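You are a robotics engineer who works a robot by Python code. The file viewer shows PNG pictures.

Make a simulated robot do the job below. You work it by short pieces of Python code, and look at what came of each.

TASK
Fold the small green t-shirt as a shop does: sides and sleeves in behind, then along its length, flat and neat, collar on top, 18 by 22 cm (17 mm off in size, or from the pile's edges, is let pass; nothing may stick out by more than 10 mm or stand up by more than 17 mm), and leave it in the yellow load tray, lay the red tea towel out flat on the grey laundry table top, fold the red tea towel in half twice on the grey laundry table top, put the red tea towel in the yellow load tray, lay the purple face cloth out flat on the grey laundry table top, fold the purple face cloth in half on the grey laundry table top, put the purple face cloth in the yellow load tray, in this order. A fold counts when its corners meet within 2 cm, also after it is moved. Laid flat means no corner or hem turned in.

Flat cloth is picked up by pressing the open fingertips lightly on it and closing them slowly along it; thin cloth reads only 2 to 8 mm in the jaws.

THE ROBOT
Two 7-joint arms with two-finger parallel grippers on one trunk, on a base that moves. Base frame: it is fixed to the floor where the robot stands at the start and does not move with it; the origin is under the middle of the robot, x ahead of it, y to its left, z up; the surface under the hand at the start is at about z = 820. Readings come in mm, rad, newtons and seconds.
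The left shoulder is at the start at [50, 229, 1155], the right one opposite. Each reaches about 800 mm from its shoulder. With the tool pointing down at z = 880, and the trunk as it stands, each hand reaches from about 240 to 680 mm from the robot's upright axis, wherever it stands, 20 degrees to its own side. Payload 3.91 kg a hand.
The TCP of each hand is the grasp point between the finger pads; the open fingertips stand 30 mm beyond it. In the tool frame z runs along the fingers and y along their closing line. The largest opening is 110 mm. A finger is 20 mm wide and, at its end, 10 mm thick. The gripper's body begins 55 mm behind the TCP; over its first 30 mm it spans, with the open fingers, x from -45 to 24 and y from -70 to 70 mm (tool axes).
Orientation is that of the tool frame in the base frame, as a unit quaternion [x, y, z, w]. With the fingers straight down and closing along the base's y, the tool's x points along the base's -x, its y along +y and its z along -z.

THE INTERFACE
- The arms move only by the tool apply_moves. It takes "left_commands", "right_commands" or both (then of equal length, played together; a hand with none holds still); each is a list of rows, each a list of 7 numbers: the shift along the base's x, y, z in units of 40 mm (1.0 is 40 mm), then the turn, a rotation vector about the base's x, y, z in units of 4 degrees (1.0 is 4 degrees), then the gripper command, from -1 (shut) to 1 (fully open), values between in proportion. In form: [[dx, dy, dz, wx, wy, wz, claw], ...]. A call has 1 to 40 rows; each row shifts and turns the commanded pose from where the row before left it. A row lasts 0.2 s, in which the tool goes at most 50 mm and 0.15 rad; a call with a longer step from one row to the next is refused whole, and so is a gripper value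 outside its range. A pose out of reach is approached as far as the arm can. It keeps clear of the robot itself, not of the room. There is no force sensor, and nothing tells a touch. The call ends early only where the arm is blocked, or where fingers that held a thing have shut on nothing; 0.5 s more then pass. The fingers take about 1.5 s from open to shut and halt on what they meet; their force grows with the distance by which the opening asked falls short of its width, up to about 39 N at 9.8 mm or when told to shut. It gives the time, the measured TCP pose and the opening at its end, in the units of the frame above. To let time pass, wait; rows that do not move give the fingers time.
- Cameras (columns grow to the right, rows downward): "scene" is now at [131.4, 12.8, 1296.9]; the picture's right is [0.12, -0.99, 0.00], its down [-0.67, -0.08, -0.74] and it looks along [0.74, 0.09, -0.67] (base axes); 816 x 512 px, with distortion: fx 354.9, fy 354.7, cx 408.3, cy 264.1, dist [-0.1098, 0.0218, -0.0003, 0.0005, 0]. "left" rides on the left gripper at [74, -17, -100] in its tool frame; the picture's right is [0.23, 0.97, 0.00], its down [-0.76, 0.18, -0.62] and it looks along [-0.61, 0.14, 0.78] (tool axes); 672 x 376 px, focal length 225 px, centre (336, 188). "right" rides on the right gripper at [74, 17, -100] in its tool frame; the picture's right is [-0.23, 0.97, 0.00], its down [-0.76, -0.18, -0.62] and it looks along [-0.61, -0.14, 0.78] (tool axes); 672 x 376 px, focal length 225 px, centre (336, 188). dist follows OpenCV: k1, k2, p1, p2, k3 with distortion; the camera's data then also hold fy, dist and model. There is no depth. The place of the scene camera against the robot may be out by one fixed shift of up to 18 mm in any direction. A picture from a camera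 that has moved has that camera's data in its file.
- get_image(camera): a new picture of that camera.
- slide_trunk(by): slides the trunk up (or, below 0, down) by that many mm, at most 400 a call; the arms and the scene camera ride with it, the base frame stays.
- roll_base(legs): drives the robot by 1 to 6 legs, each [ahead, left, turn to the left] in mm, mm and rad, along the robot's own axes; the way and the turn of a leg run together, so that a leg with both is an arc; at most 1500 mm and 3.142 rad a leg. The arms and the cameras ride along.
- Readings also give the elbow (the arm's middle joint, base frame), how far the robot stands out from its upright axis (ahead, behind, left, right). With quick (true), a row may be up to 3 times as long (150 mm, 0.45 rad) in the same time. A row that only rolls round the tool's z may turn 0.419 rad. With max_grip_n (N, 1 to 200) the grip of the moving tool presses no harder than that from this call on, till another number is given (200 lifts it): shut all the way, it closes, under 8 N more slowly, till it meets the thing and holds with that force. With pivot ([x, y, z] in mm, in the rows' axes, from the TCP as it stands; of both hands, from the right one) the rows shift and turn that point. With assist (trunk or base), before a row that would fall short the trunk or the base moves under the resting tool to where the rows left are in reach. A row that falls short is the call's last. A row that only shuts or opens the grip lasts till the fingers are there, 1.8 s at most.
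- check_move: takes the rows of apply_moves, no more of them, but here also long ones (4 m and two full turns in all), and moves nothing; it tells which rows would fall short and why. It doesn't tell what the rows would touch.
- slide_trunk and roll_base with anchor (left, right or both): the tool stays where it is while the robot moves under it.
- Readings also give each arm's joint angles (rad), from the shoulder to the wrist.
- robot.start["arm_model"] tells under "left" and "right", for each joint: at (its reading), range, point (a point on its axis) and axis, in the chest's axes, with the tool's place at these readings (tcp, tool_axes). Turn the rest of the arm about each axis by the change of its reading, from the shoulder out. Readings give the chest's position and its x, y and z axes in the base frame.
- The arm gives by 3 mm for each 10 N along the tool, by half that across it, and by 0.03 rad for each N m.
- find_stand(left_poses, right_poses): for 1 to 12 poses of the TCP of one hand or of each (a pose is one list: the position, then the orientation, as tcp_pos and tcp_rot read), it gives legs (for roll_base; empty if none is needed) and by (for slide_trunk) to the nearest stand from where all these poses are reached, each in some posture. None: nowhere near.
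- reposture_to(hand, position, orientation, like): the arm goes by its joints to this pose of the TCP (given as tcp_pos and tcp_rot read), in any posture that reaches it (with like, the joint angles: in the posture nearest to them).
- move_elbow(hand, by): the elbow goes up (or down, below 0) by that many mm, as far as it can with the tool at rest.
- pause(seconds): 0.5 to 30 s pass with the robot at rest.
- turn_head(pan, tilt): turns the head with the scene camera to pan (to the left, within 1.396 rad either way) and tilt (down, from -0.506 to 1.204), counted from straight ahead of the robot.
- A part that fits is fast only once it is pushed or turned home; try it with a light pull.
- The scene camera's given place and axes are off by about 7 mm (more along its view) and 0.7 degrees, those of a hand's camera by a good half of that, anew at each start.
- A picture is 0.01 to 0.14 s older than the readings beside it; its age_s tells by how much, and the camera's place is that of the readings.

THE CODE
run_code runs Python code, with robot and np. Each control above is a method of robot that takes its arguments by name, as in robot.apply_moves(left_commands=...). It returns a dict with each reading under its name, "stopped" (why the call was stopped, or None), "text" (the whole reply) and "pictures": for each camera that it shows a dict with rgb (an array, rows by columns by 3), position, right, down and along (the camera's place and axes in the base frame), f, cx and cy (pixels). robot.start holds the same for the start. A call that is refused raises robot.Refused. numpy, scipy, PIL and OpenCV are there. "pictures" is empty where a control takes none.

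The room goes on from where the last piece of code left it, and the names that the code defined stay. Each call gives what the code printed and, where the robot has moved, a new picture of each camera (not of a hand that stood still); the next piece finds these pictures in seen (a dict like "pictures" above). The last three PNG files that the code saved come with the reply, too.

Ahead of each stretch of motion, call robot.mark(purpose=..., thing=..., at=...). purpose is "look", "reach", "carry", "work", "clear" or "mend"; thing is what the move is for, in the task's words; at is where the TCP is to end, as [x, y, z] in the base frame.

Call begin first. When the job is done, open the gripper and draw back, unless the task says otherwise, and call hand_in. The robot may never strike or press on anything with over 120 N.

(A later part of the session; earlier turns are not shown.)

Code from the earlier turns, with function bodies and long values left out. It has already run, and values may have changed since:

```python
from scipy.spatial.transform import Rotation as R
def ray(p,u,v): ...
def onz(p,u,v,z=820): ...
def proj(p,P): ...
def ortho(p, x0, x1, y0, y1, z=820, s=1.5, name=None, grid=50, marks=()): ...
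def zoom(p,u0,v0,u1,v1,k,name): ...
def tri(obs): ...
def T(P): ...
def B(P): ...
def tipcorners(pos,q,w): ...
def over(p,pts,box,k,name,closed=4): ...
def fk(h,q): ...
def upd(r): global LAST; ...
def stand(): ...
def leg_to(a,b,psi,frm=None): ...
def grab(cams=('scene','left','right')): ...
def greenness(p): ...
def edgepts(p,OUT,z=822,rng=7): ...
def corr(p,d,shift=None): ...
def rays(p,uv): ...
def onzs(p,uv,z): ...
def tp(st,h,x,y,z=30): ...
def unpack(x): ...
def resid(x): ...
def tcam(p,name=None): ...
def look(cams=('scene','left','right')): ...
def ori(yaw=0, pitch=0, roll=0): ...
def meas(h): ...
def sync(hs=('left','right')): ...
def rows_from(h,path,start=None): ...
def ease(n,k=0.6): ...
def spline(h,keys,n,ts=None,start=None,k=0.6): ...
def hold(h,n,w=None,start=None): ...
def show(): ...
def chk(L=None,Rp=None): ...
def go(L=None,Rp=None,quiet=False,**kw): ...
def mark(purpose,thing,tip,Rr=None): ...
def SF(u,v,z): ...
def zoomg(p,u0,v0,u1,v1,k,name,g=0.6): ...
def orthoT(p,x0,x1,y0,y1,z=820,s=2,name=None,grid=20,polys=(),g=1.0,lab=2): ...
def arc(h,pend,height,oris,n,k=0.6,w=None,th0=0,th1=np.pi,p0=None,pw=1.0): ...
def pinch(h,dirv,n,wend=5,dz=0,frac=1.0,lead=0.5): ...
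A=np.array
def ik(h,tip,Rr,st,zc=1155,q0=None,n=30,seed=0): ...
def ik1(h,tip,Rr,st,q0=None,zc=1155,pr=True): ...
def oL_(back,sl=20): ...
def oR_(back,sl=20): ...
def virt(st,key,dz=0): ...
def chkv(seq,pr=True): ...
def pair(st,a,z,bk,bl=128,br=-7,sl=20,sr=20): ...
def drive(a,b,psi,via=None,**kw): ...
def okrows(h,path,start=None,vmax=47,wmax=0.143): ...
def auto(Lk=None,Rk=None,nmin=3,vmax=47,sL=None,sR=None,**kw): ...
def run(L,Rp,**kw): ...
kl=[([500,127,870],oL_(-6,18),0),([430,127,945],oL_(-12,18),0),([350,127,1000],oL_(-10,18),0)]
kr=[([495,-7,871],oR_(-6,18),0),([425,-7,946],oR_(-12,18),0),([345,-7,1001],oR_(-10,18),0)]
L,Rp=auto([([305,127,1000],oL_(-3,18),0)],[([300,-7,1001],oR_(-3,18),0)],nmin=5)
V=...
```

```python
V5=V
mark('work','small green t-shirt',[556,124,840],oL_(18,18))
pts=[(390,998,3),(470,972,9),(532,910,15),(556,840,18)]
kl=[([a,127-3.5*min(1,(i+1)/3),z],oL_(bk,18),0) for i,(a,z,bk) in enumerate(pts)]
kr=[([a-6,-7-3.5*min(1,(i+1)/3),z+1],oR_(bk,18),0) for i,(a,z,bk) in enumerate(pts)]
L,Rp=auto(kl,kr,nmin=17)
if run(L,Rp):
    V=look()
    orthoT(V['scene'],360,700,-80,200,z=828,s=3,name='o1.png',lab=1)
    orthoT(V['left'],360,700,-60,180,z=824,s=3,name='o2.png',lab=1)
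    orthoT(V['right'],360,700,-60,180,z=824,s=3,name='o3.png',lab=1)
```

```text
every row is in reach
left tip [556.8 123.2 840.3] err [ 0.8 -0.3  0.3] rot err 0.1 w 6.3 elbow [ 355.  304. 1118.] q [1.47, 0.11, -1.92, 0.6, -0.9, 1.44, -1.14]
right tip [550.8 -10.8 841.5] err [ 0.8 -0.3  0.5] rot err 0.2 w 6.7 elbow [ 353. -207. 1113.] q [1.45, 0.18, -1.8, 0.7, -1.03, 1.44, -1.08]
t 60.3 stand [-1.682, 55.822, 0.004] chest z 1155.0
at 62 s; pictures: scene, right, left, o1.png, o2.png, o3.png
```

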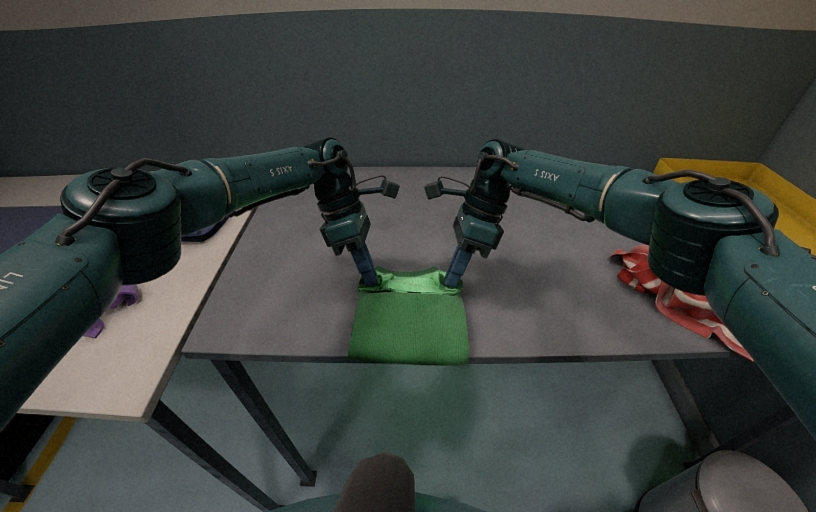

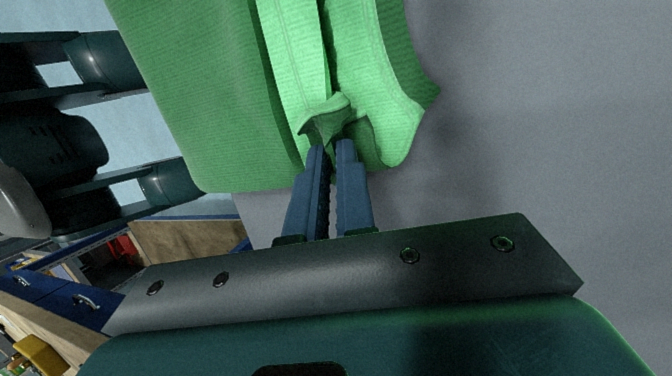

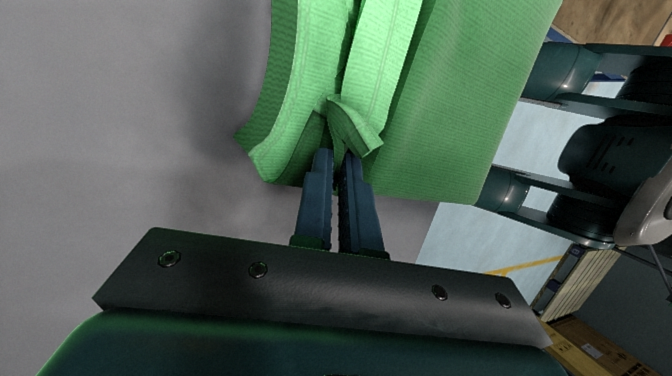

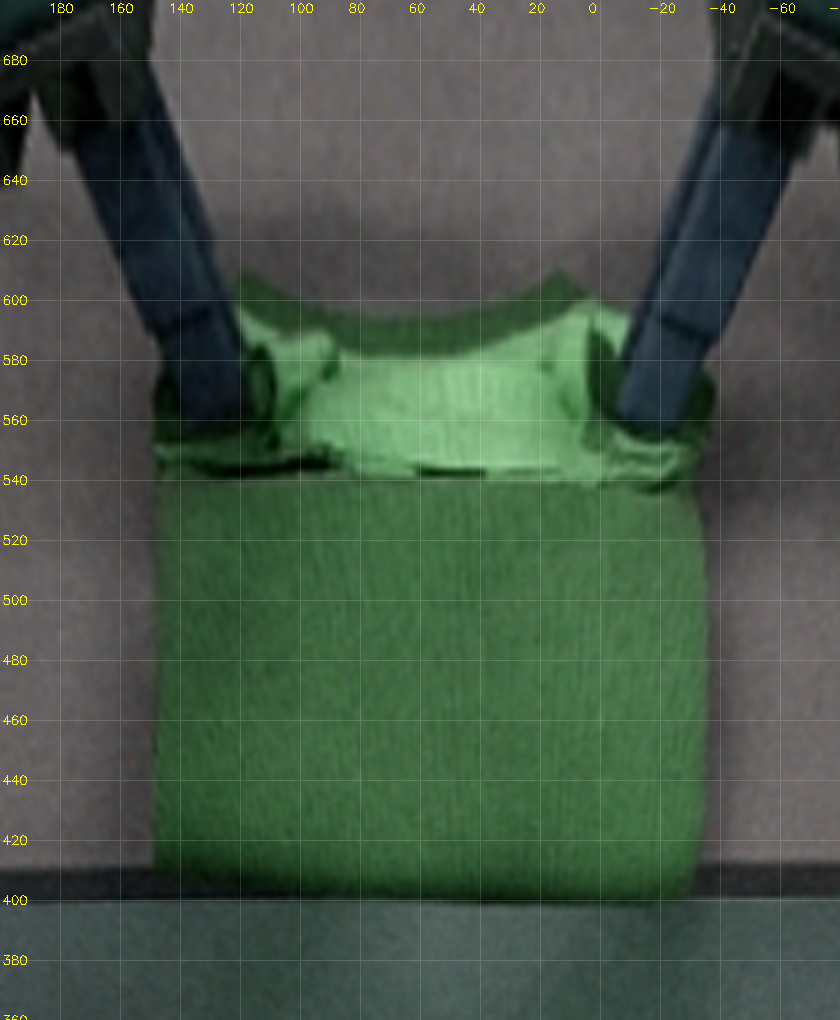

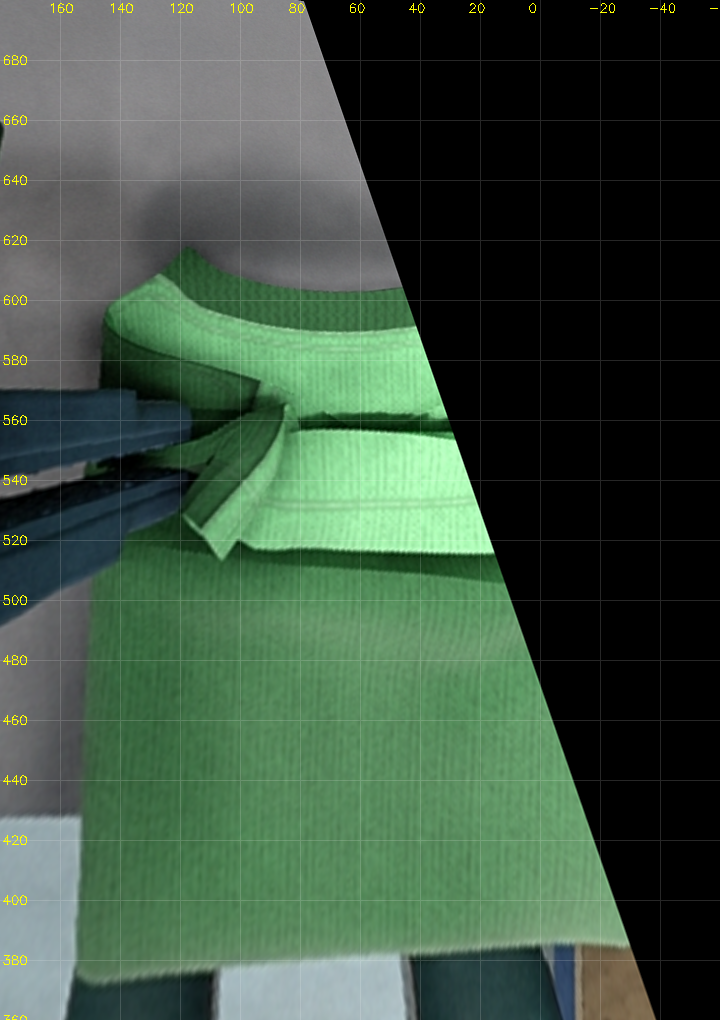

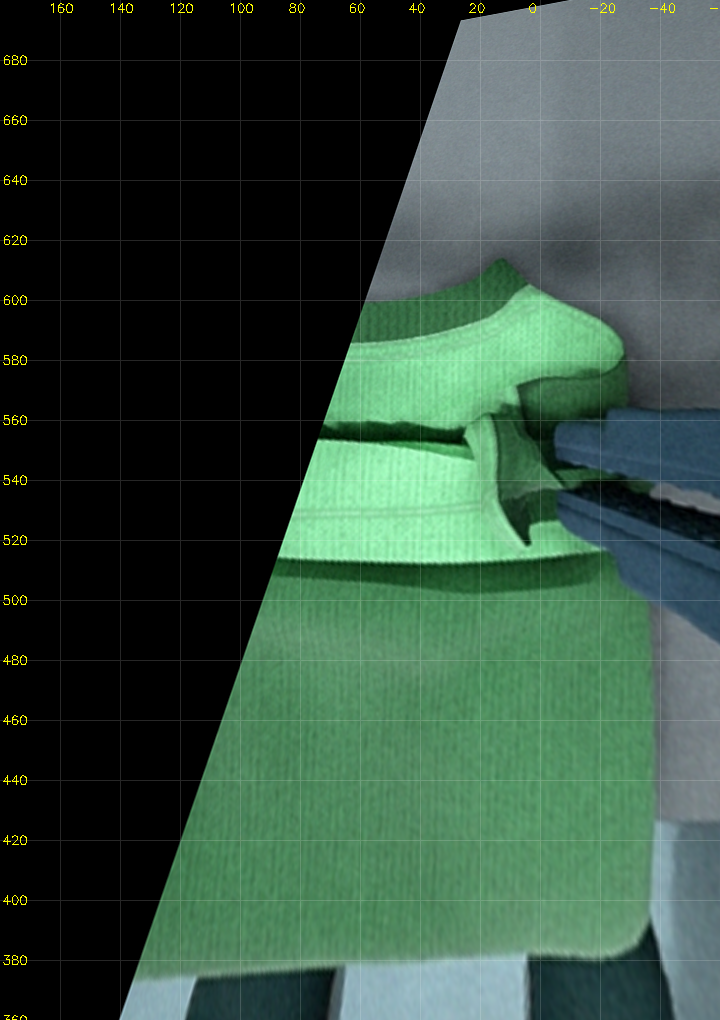

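```python
V6=V
zoomg(V['left'],210,40,420,220,5,'z1.png',1.0);zoomg(V['right'],250,40,460,220,5,'z2.png',1.0);zoomg(V['scene'],340,250,480,375,8,'z3.png',0.8)
print(V['left']['position'],V['right']['position'])
```

```text
[616.9  87.6 969.5] [611.   17.2 968.4]
at 62 s; pictures: z1.png, z2.png, z3.png
```

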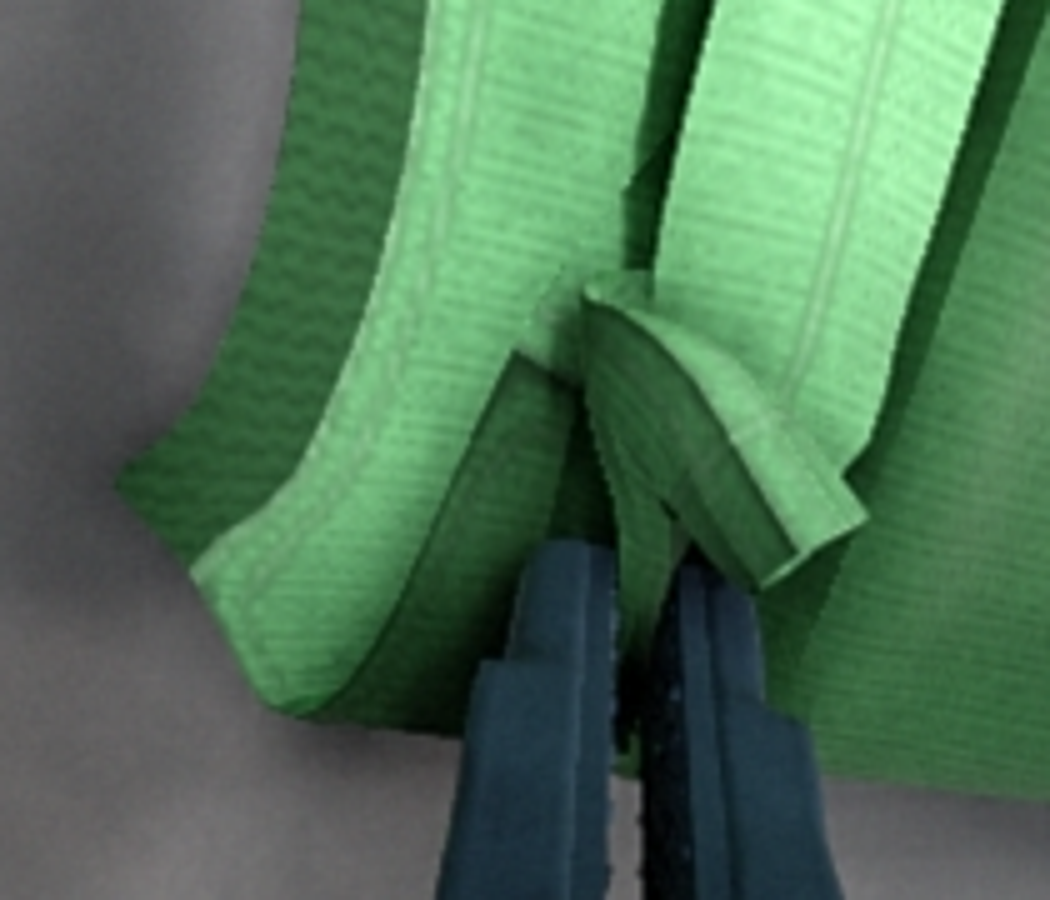

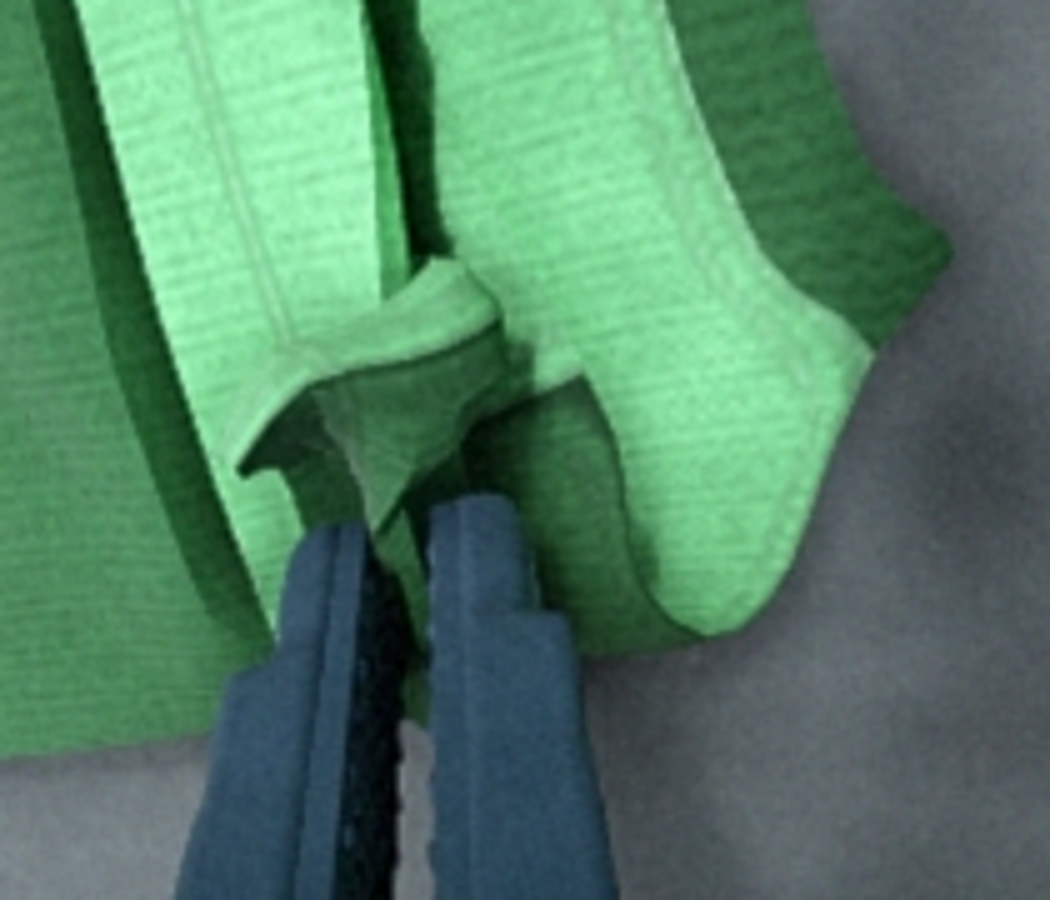

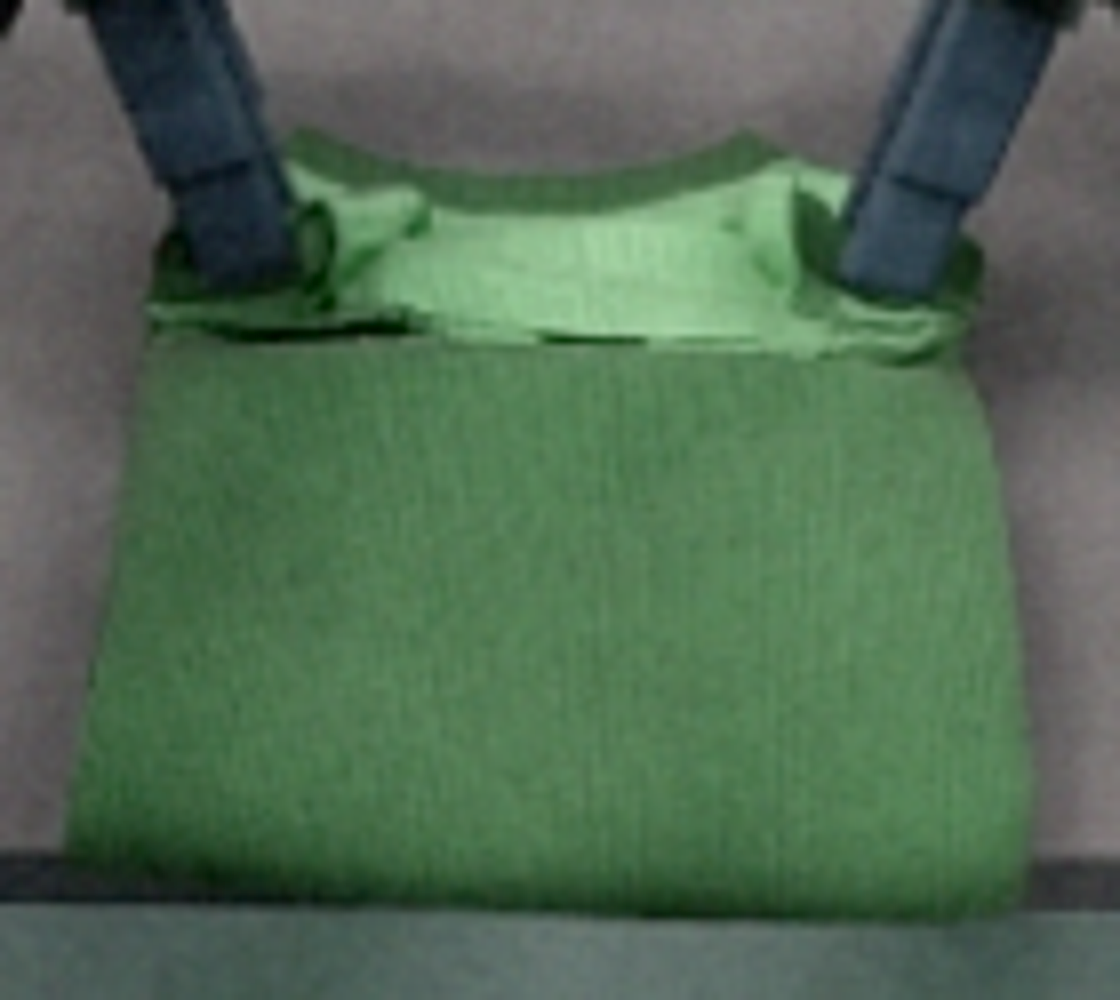

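```python
mark('work','small green t-shirt',[538,112,858],oL_(0,26))
ks=[(557,842,18,18,13),(558,847,16,18,24),(557,854,12,20,34),(552,860,8,22,40),(545,862,4,24,48),(539,860,0,26,56)]
L=[(A([a,123.5-(sl-18)*1.4,z]),oL_(bk,sl),w) for a,z,bk,sl,w in ks]
Rp=[(A([a-6,-10.5+(sl-18)*1.4,z+1]),oR_(bk,sl),w) for a,z,bk,sl,w in ks]
if run(L,Rp):
    V=look()
    orthoT(V['scene'],360,700,-80,200,z=830,s=3,name='o1.png',lab=1)
    orthoT(V['left'],360,700,-60,180,z=830,s=3,name='o2.png',lab=1)
    orthoT(V['right'],360,700,-60,180,z=830,s=3,name='o3.png',lab=1)
```

```text
every row is in reach
left tip [539.4 111.8 859.6] err [ 0.4 -0.5 -0.4] rot err 0.1 w 56.1 elbow [ 335.  402. 1164.] q [1.61, 0.44, -1.99, 1.3, -1.03, 0.89, -0.95]
right tip [534.4   0.3 860.6] err [ 1.4 -0.4 -0.4] rot err 0.1 w 55.4 elbow [ 330. -301. 1141.] q [1.52, 0.49, -1.82, 1.34, -1.19, 0.97, -0.87]
t 64.7 stand [-1.671, 55.921, 0.004] chest z 1160.2
at 65 s; pictures: scene, right, left, o1.png, o2.png, o3.png
```

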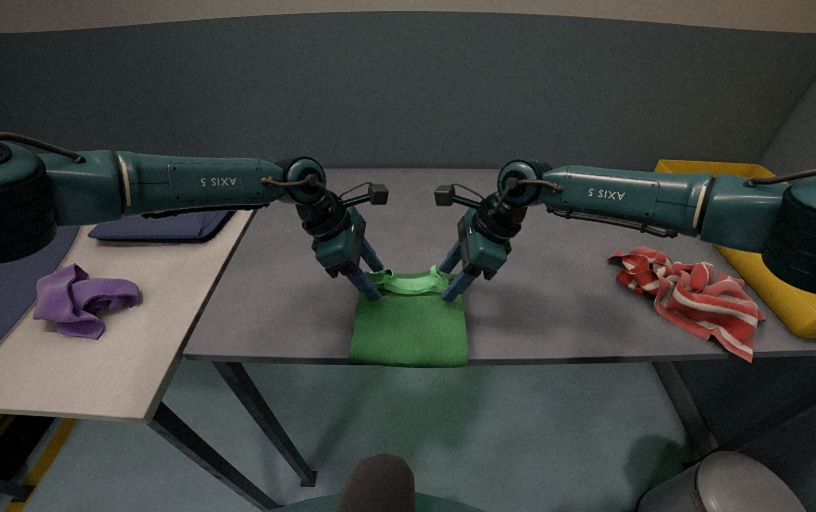

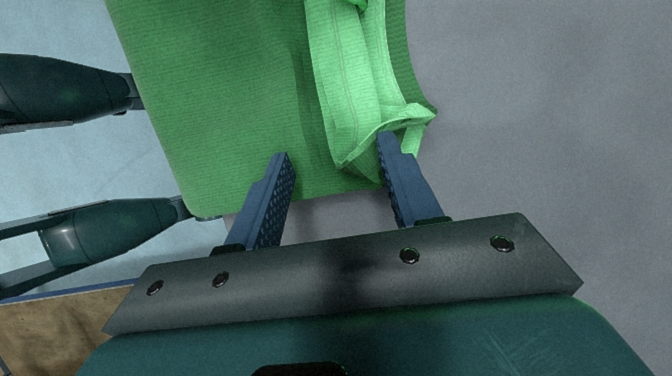

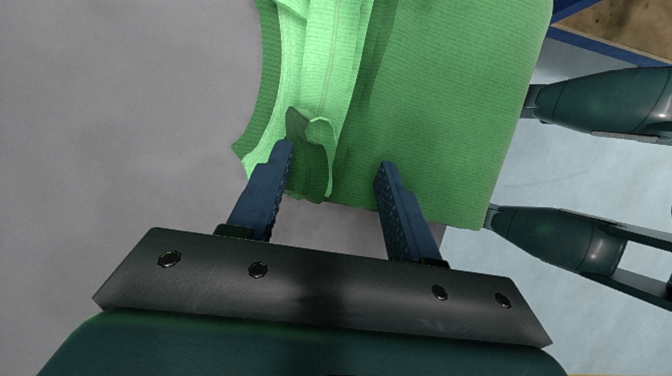

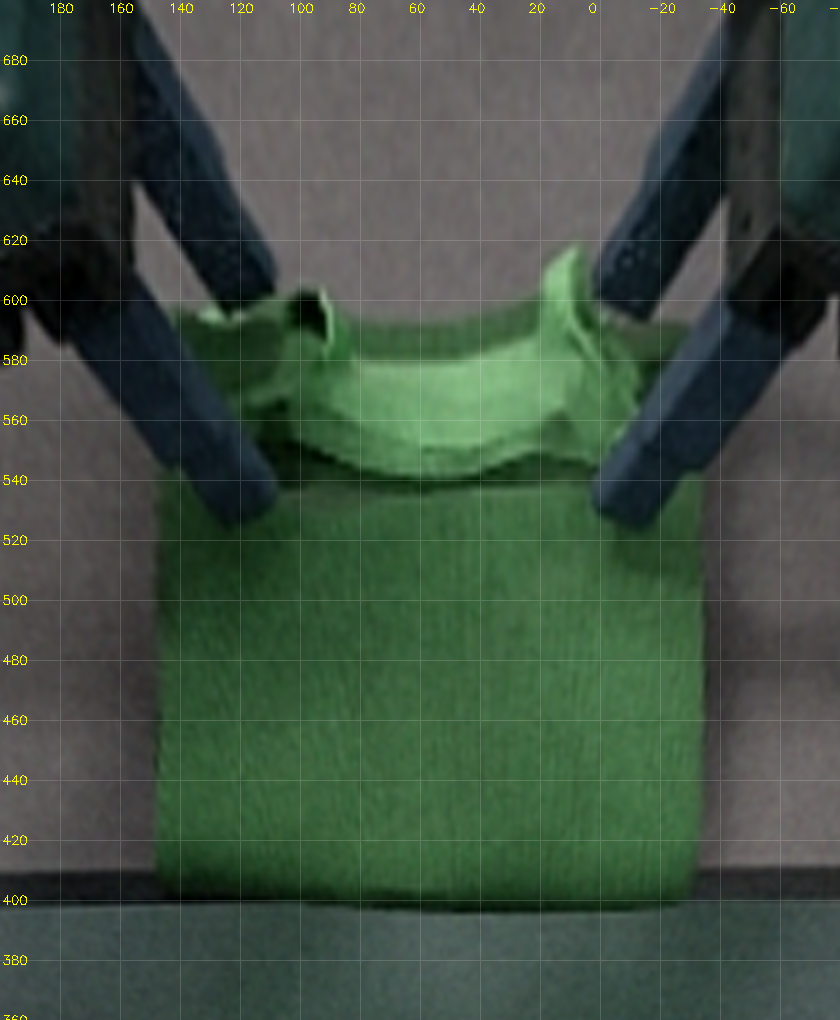

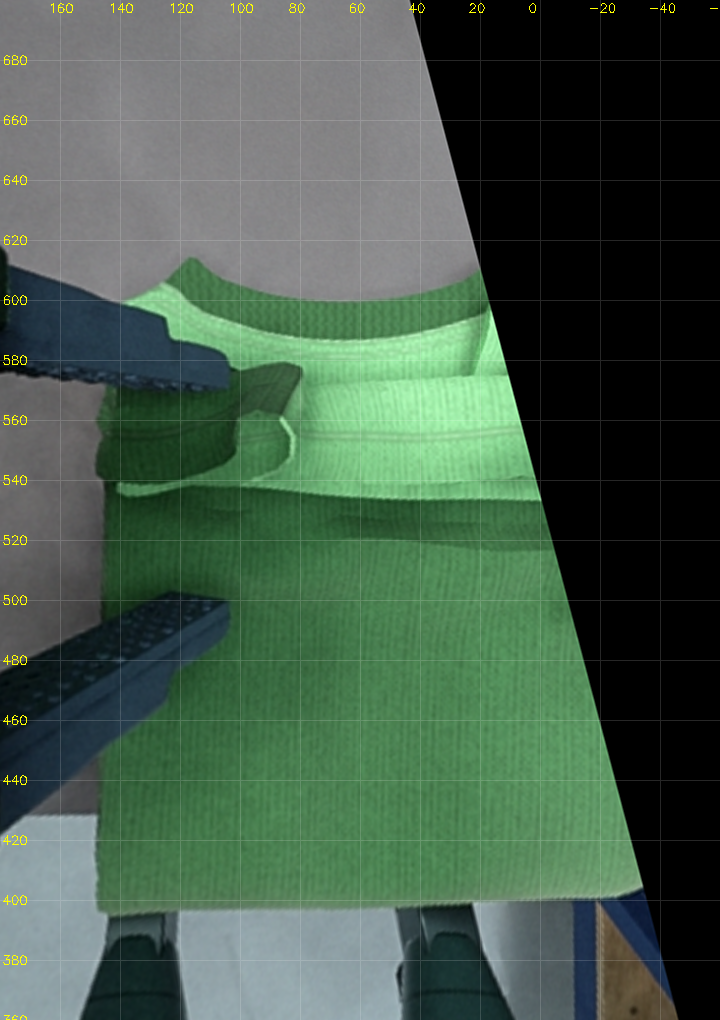

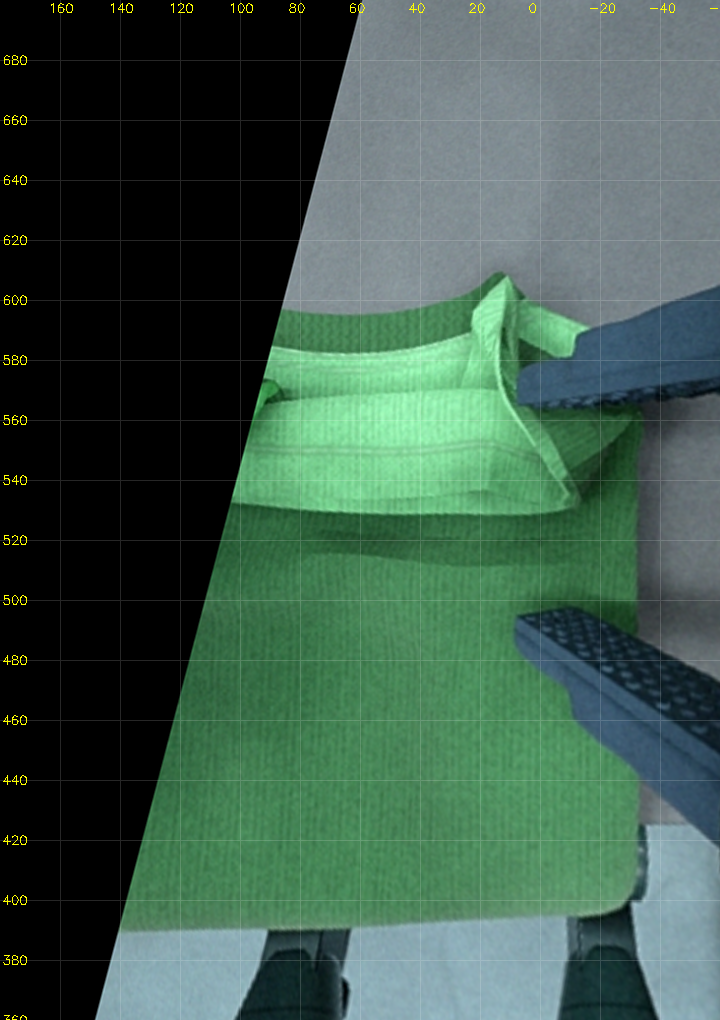

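```python
V7=V
def sw(h,off,b,dz):
    o=(oL_ if h=='left' else oR_)
    P=spline(h,[([545+off,b,850.5+dz],o(-12,26),70)],4)
    P+=spline(h,[([610+off,b,850+dz],o(-12,26),70),([652+off,b,848+dz],o(-13,26),70)],11,start=P[-1],k=0.4)
    P+=spline(h,[([655+off,b,880],o(-15,27),70),([560+off,b+(25 if h=='left' else -25),935],o(-20,30),70)],8,start=P[-1])
    return P
if run(sw('left',0,112,0),sw('right',-5,0,1.2)):
    V=look()
    orthoT(V['scene'],360,700,-80,200,z=828,s=3,name='o1.png',lab=1)
    orthoT(V['left'],360,700,-60,180,z=828,s=3,name='o2.png',lab=1)
    orthoT(V['right'],360,700,-60,180,z=828,s=3,name='o3.png',lab=1)
```

```text
every row is in reach
left tip [560.1 136.9 935.1] err [ 0.1 -0.1  0.1] rot err 0.3 w 70.1 elbow [ 301.  459. 1205.] q [1.78, 0.64, -2.01, 1.6, -1.26, 0.64, -0.86]
right tip [556.1 -25.1 935.8] err [ 1.1 -0.1  0.8] rot err 0.2 w 70.6 elbow [ 297. -357. 1175.] q [1.65, 0.7, -1.82, 1.63, -1.42, 0.75, -0.8]
t 70.1 stand [-1.682, 55.822, 0.004] chest z 1160.7
at 70 s; pictures: scene, right, left, o1.png, o2.png, o3.png
```

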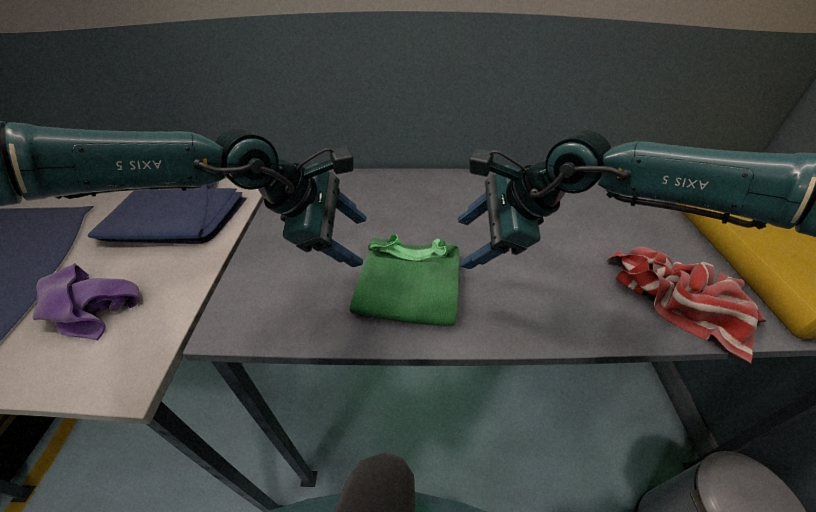

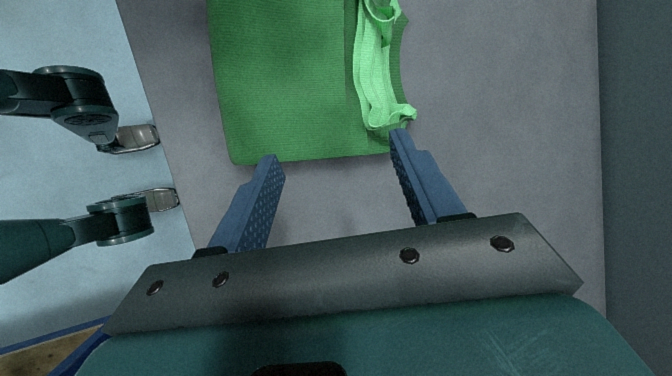

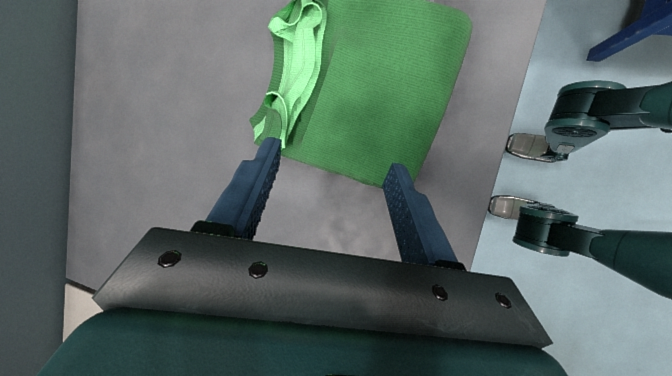

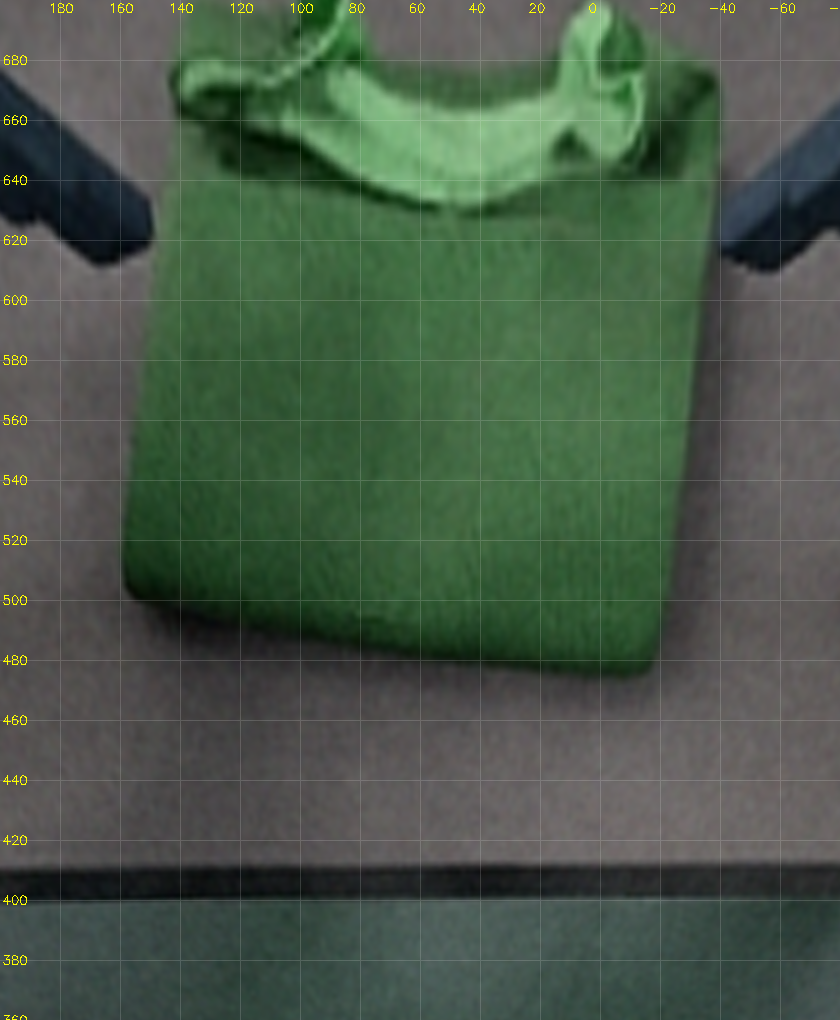

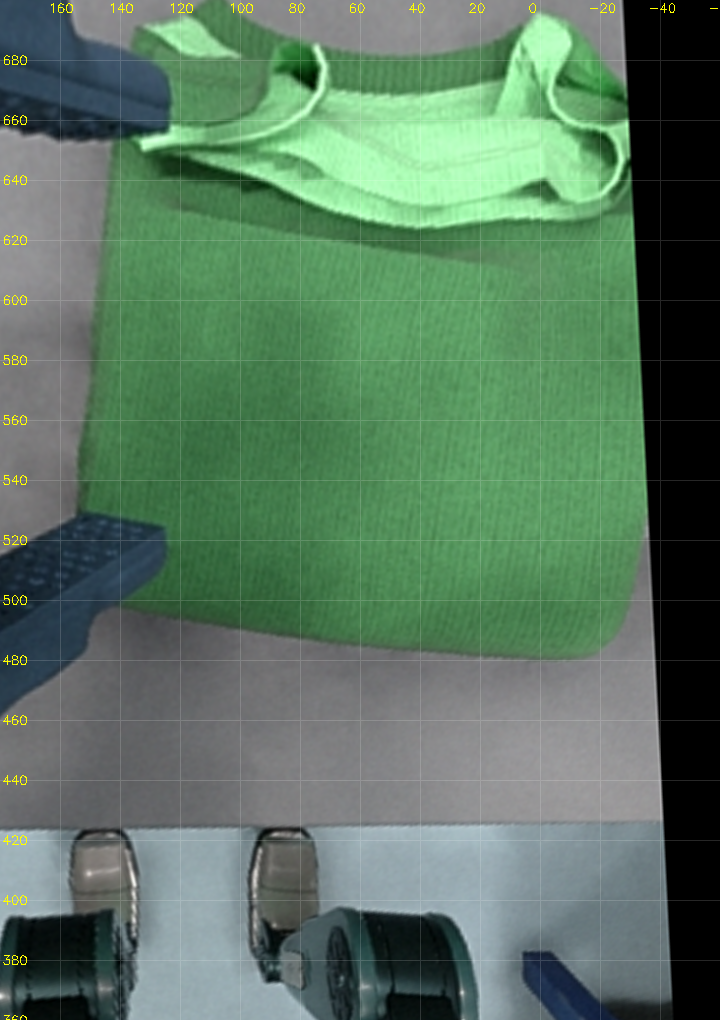

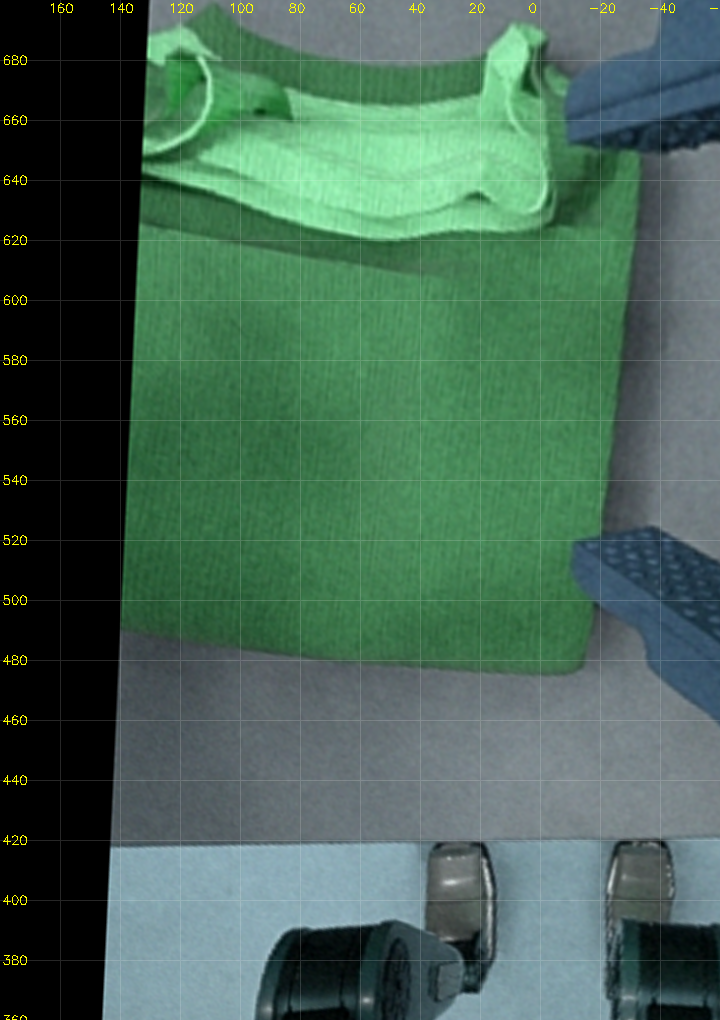

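```python
V8=V
zoomg(V['left'],230,0,360,190,6,'z1.png',1.1);zoomg(V['right'],330,0,440,170,6,'z2.png',1.1);zoomg(V['scene'],340,220,480,335,9,'z3.png',0.8)
print(V['left']['position'],V['right']['position'])
```

```text
[ 526.8  132.2 1077.9] [ 524.4  -27.1 1075.8]
at 70 s; pictures: z1.png, z2.png, z3.png
```

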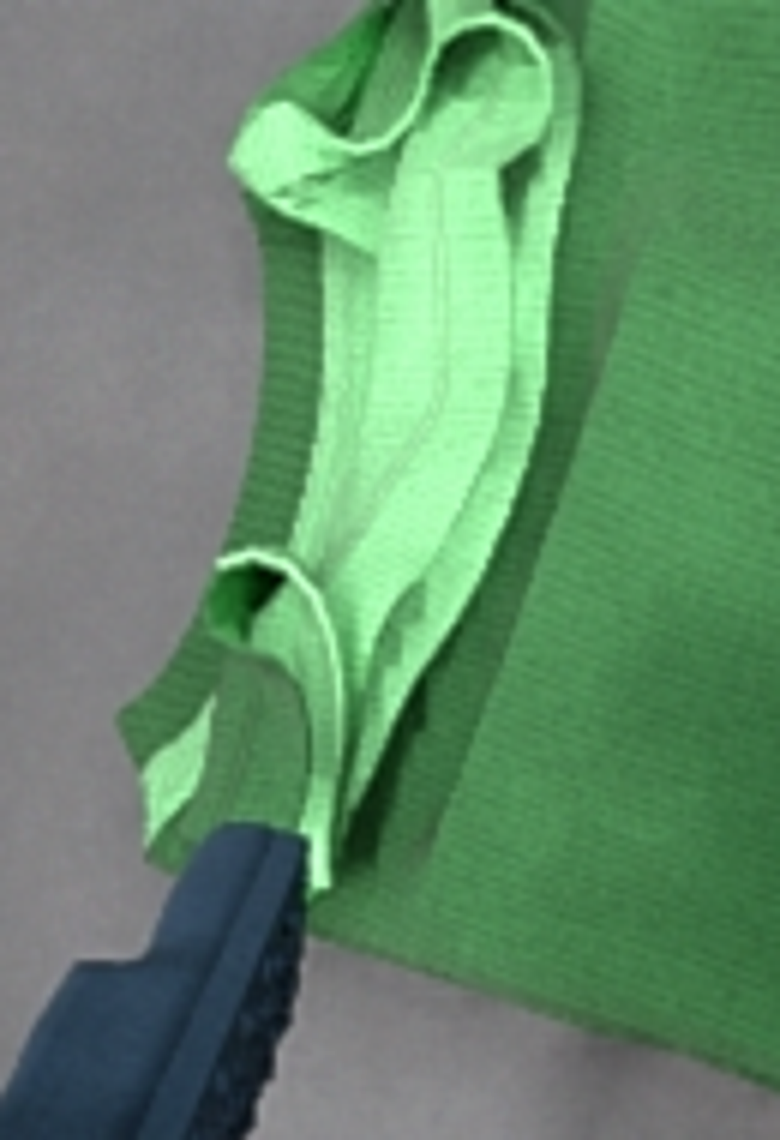

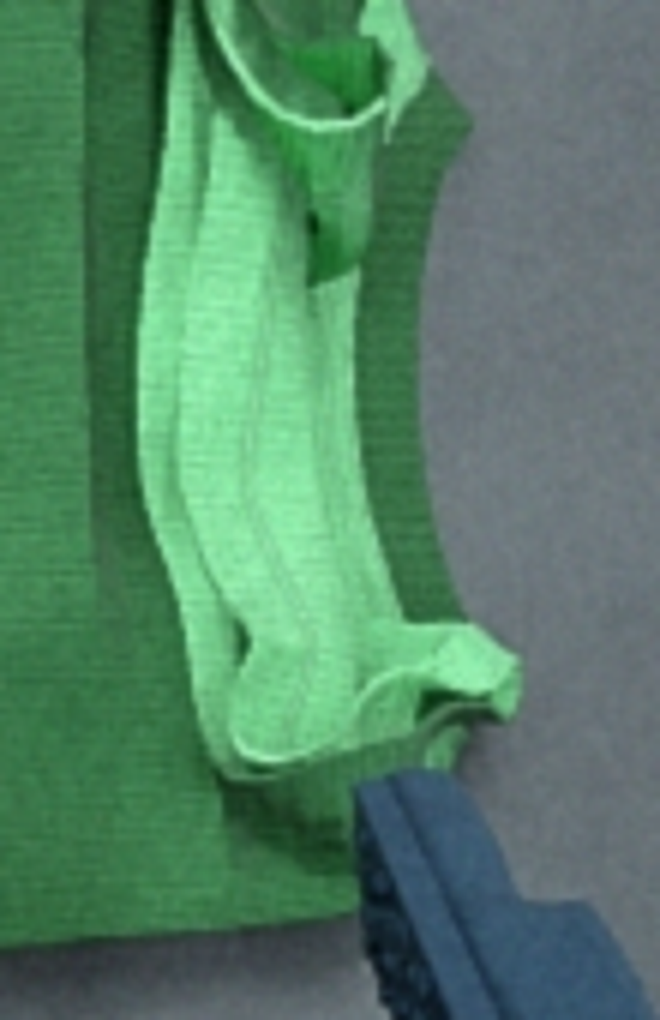

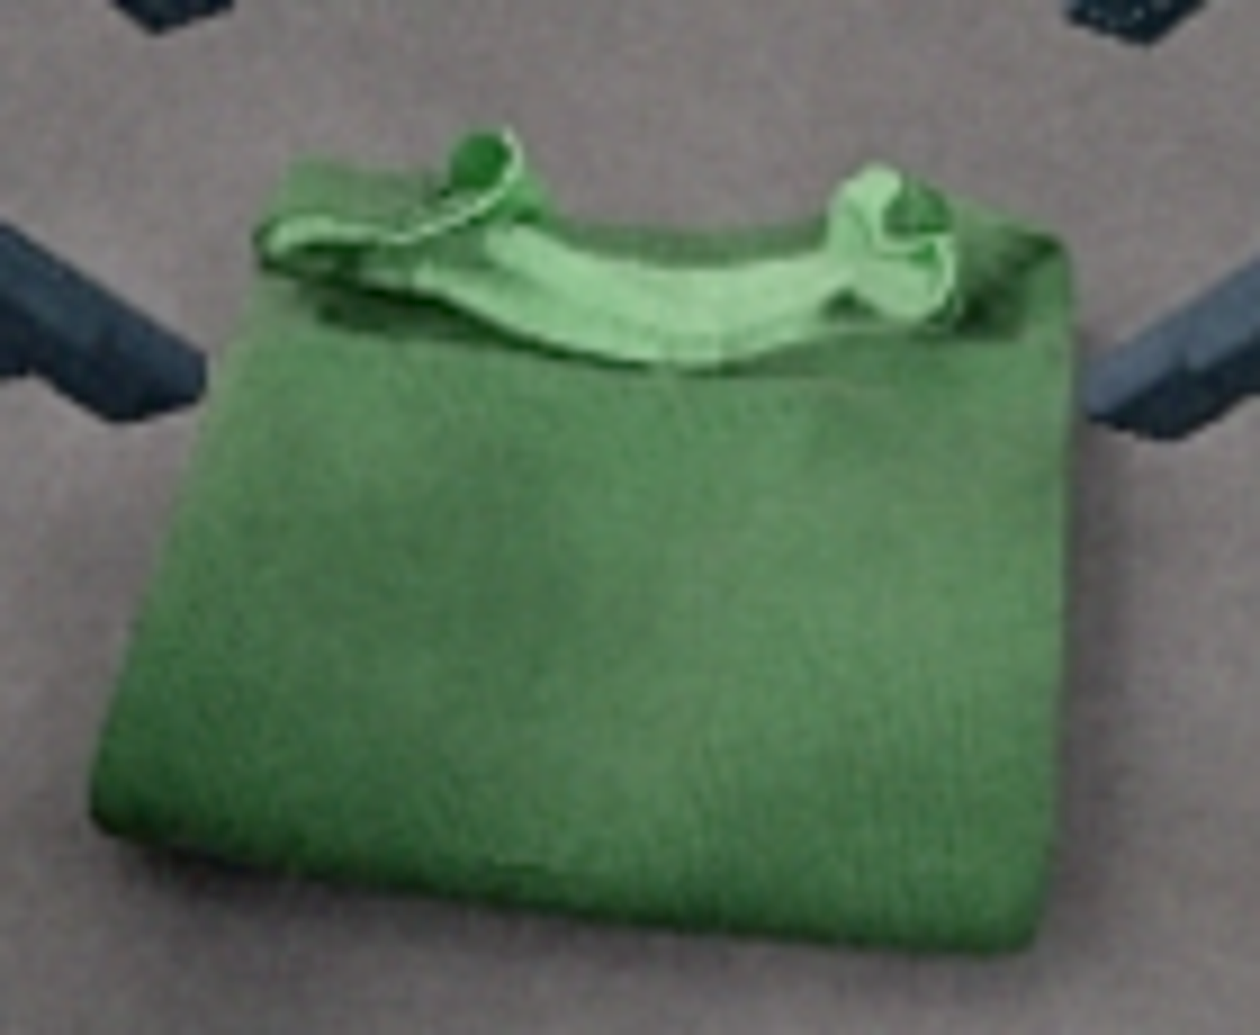

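```python
def oH(h,bk,sl,yaw=0): return R.from_euler('z',yaw,degrees=True)*(oL_(bk,sl) if h=='left' else oR_(bk,sl))
dS=A([np.cos(np.radians(-6.5)),np.sin(np.radians(-6.5)),0])
def holdpose(h,heel,w,delta=3.5,sl=19):
    tau=np.arcsin(delta/(w+7));c=A(heel,float)+dS*(w/2+7)*np.cos(tau)+[0,0,(w/2+7)*np.sin(tau)]
    return (c,oH(h,-np.degrees(tau),sl,-6.5),w)
HL=A([596,121,828.5]);HR=A([572,-8,830.])
mark('mend','small green t-shirt',holdpose('left',HL,14)[0],oL_(0,19))
L,Rp=auto([holdpose('left',HL+[-6,0,40],16),holdpose('left',HL,14)],[holdpose('right',HR+[-6,0,40],16),holdpose('right',HR,14)],nmin=11)
if run(L,Rp):
    V=look()
```

```text
every row is in reach
left tip [610.1 119.1 832.5] err [ 0.4 -0.4  1.7] rot err 0.2 w 14.3 elbow [ 349.  352. 1138.] q [1.52, 0.27, -1.96, 0.96, -1.13, 0.92, -1.18]
right tip [587.2 -10.1 834.2] err [ 1.5 -0.6  1.9] rot err 0.2 w 14.7 elbow [ 340. -274. 1139.] q [1.52, 0.4, -1.9, 1.24, -1.42, 0.86, -0.7]
t 73.1 stand [-1.682, 55.822, 0.004] chest z 1160.7
at 75 s; pictures: scene, right, left
```

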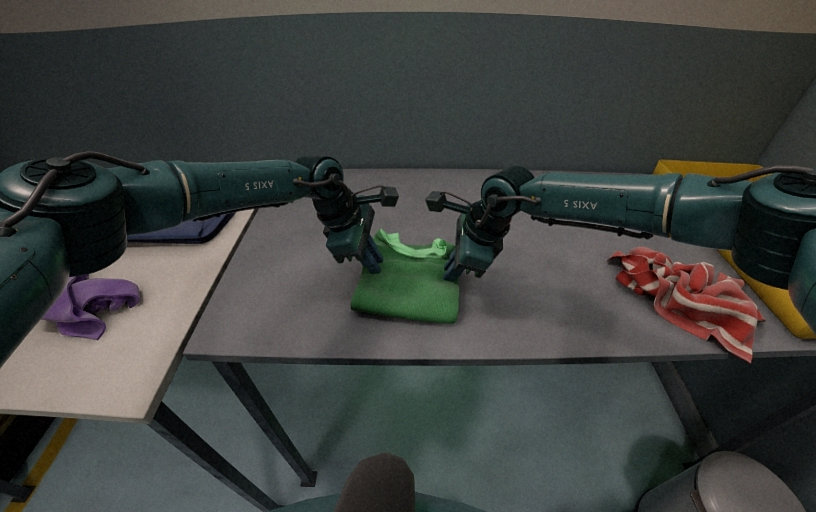

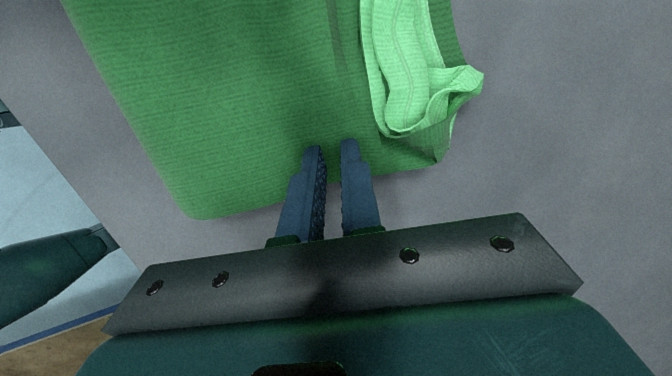

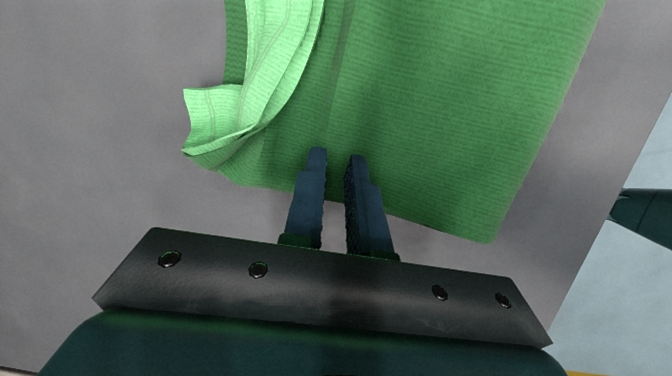

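```python
def opensweep(h,heel,w0,w1,n):
    ws=np.linspace(w0,w1,n+1);out=[]
    for i in range(1,n+1):
        wl=min(w1,ws[i]+0.4*(ws[1]-ws[0]));p,Rr,_=holdpose(h,heel,wl,delta=4);out.append((p,Rr,ws[i]))
    return out
L=opensweep('left',HL,14,96,16);Rp=opensweep('right',HR,14,102,16)
r=chk(L,Rp)
```

```text
left hand would fall short: row 12 (row 12: the arm is stretched; short by 3.0 mm and 0.0 rad; no clear posture reaches the last pose from here; it does with the base 100.0 mm ahead and 0.0 to the left; it does with the tool turned by [0.0, -0.489, 0.175] rad about the base axes; with assist the robot looks for a place from which the rows are in reach)
at 80 s; pictures: scene
```

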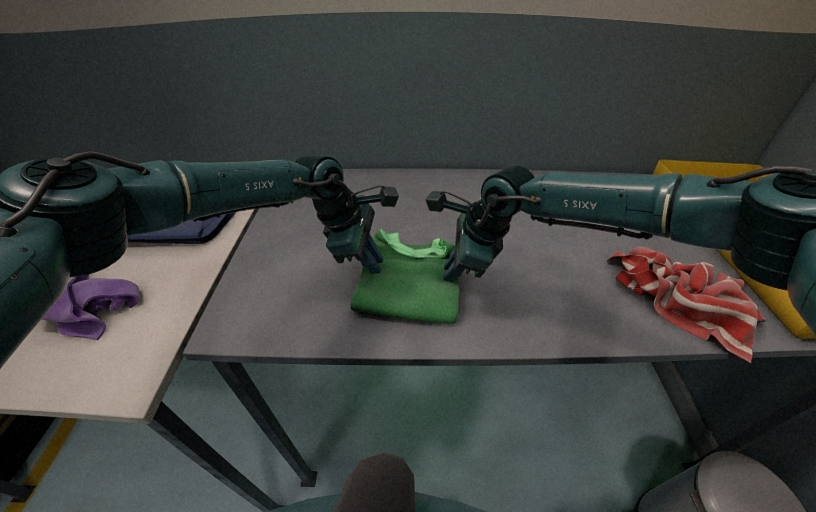

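```python
def opensweep2(h,heel,w0,w1,n):
    P=opensweep(h,heel,w0,w1,n);out=[]
    for i,(p,Rr,w) in enumerate(P):
        f=(i+1)/n;Rz=R.from_euler('z',6*f,degrees=True)
        out.append((HR+Rz.apply(p-HR)+[-16*f,0,0],Rz*Rr,w))
    return out
L=opensweep2('left',HL,14,100,17);Rp=opensweep2('right',HR,14,104,17)
if run(L,Rp):
    V=look()
    orthoT(V['scene'],400,740,-80,200,z=828,s=3,name='o1.png',lab=1)
    orthoT(V['left'],400,740,-60,180,z=828,s=3,name='o2.png',lab=1)
    orthoT(V['right'],400,740,-60,180,z=828,s=3,name='o3.png',lab=1)
```

```text
every row is in reach
left tip [622.8 122.1 832. ] err [-0.5 -0.2  1.4] rot err 0.4 w 99.5 elbow [ 353.  312. 1122.] q [1.47, 0.14, -1.91, 0.64, -1.03, 1.11, -1.22]
right tip [615.5  -9.  833.2] err [ 0.6 -0.5  1. ] rot err 0.4 w 103.5 elbow [ 351. -219. 1115.] q [1.43, 0.22, -1.77, 0.77, -1.21, 1.12, -1.11]
t 86.6 stand [-1.682, 55.822, 0.004] chest z 1160.7
at 87 s; pictures: scene, right, left, o1.png, o2.png, o3.png
```

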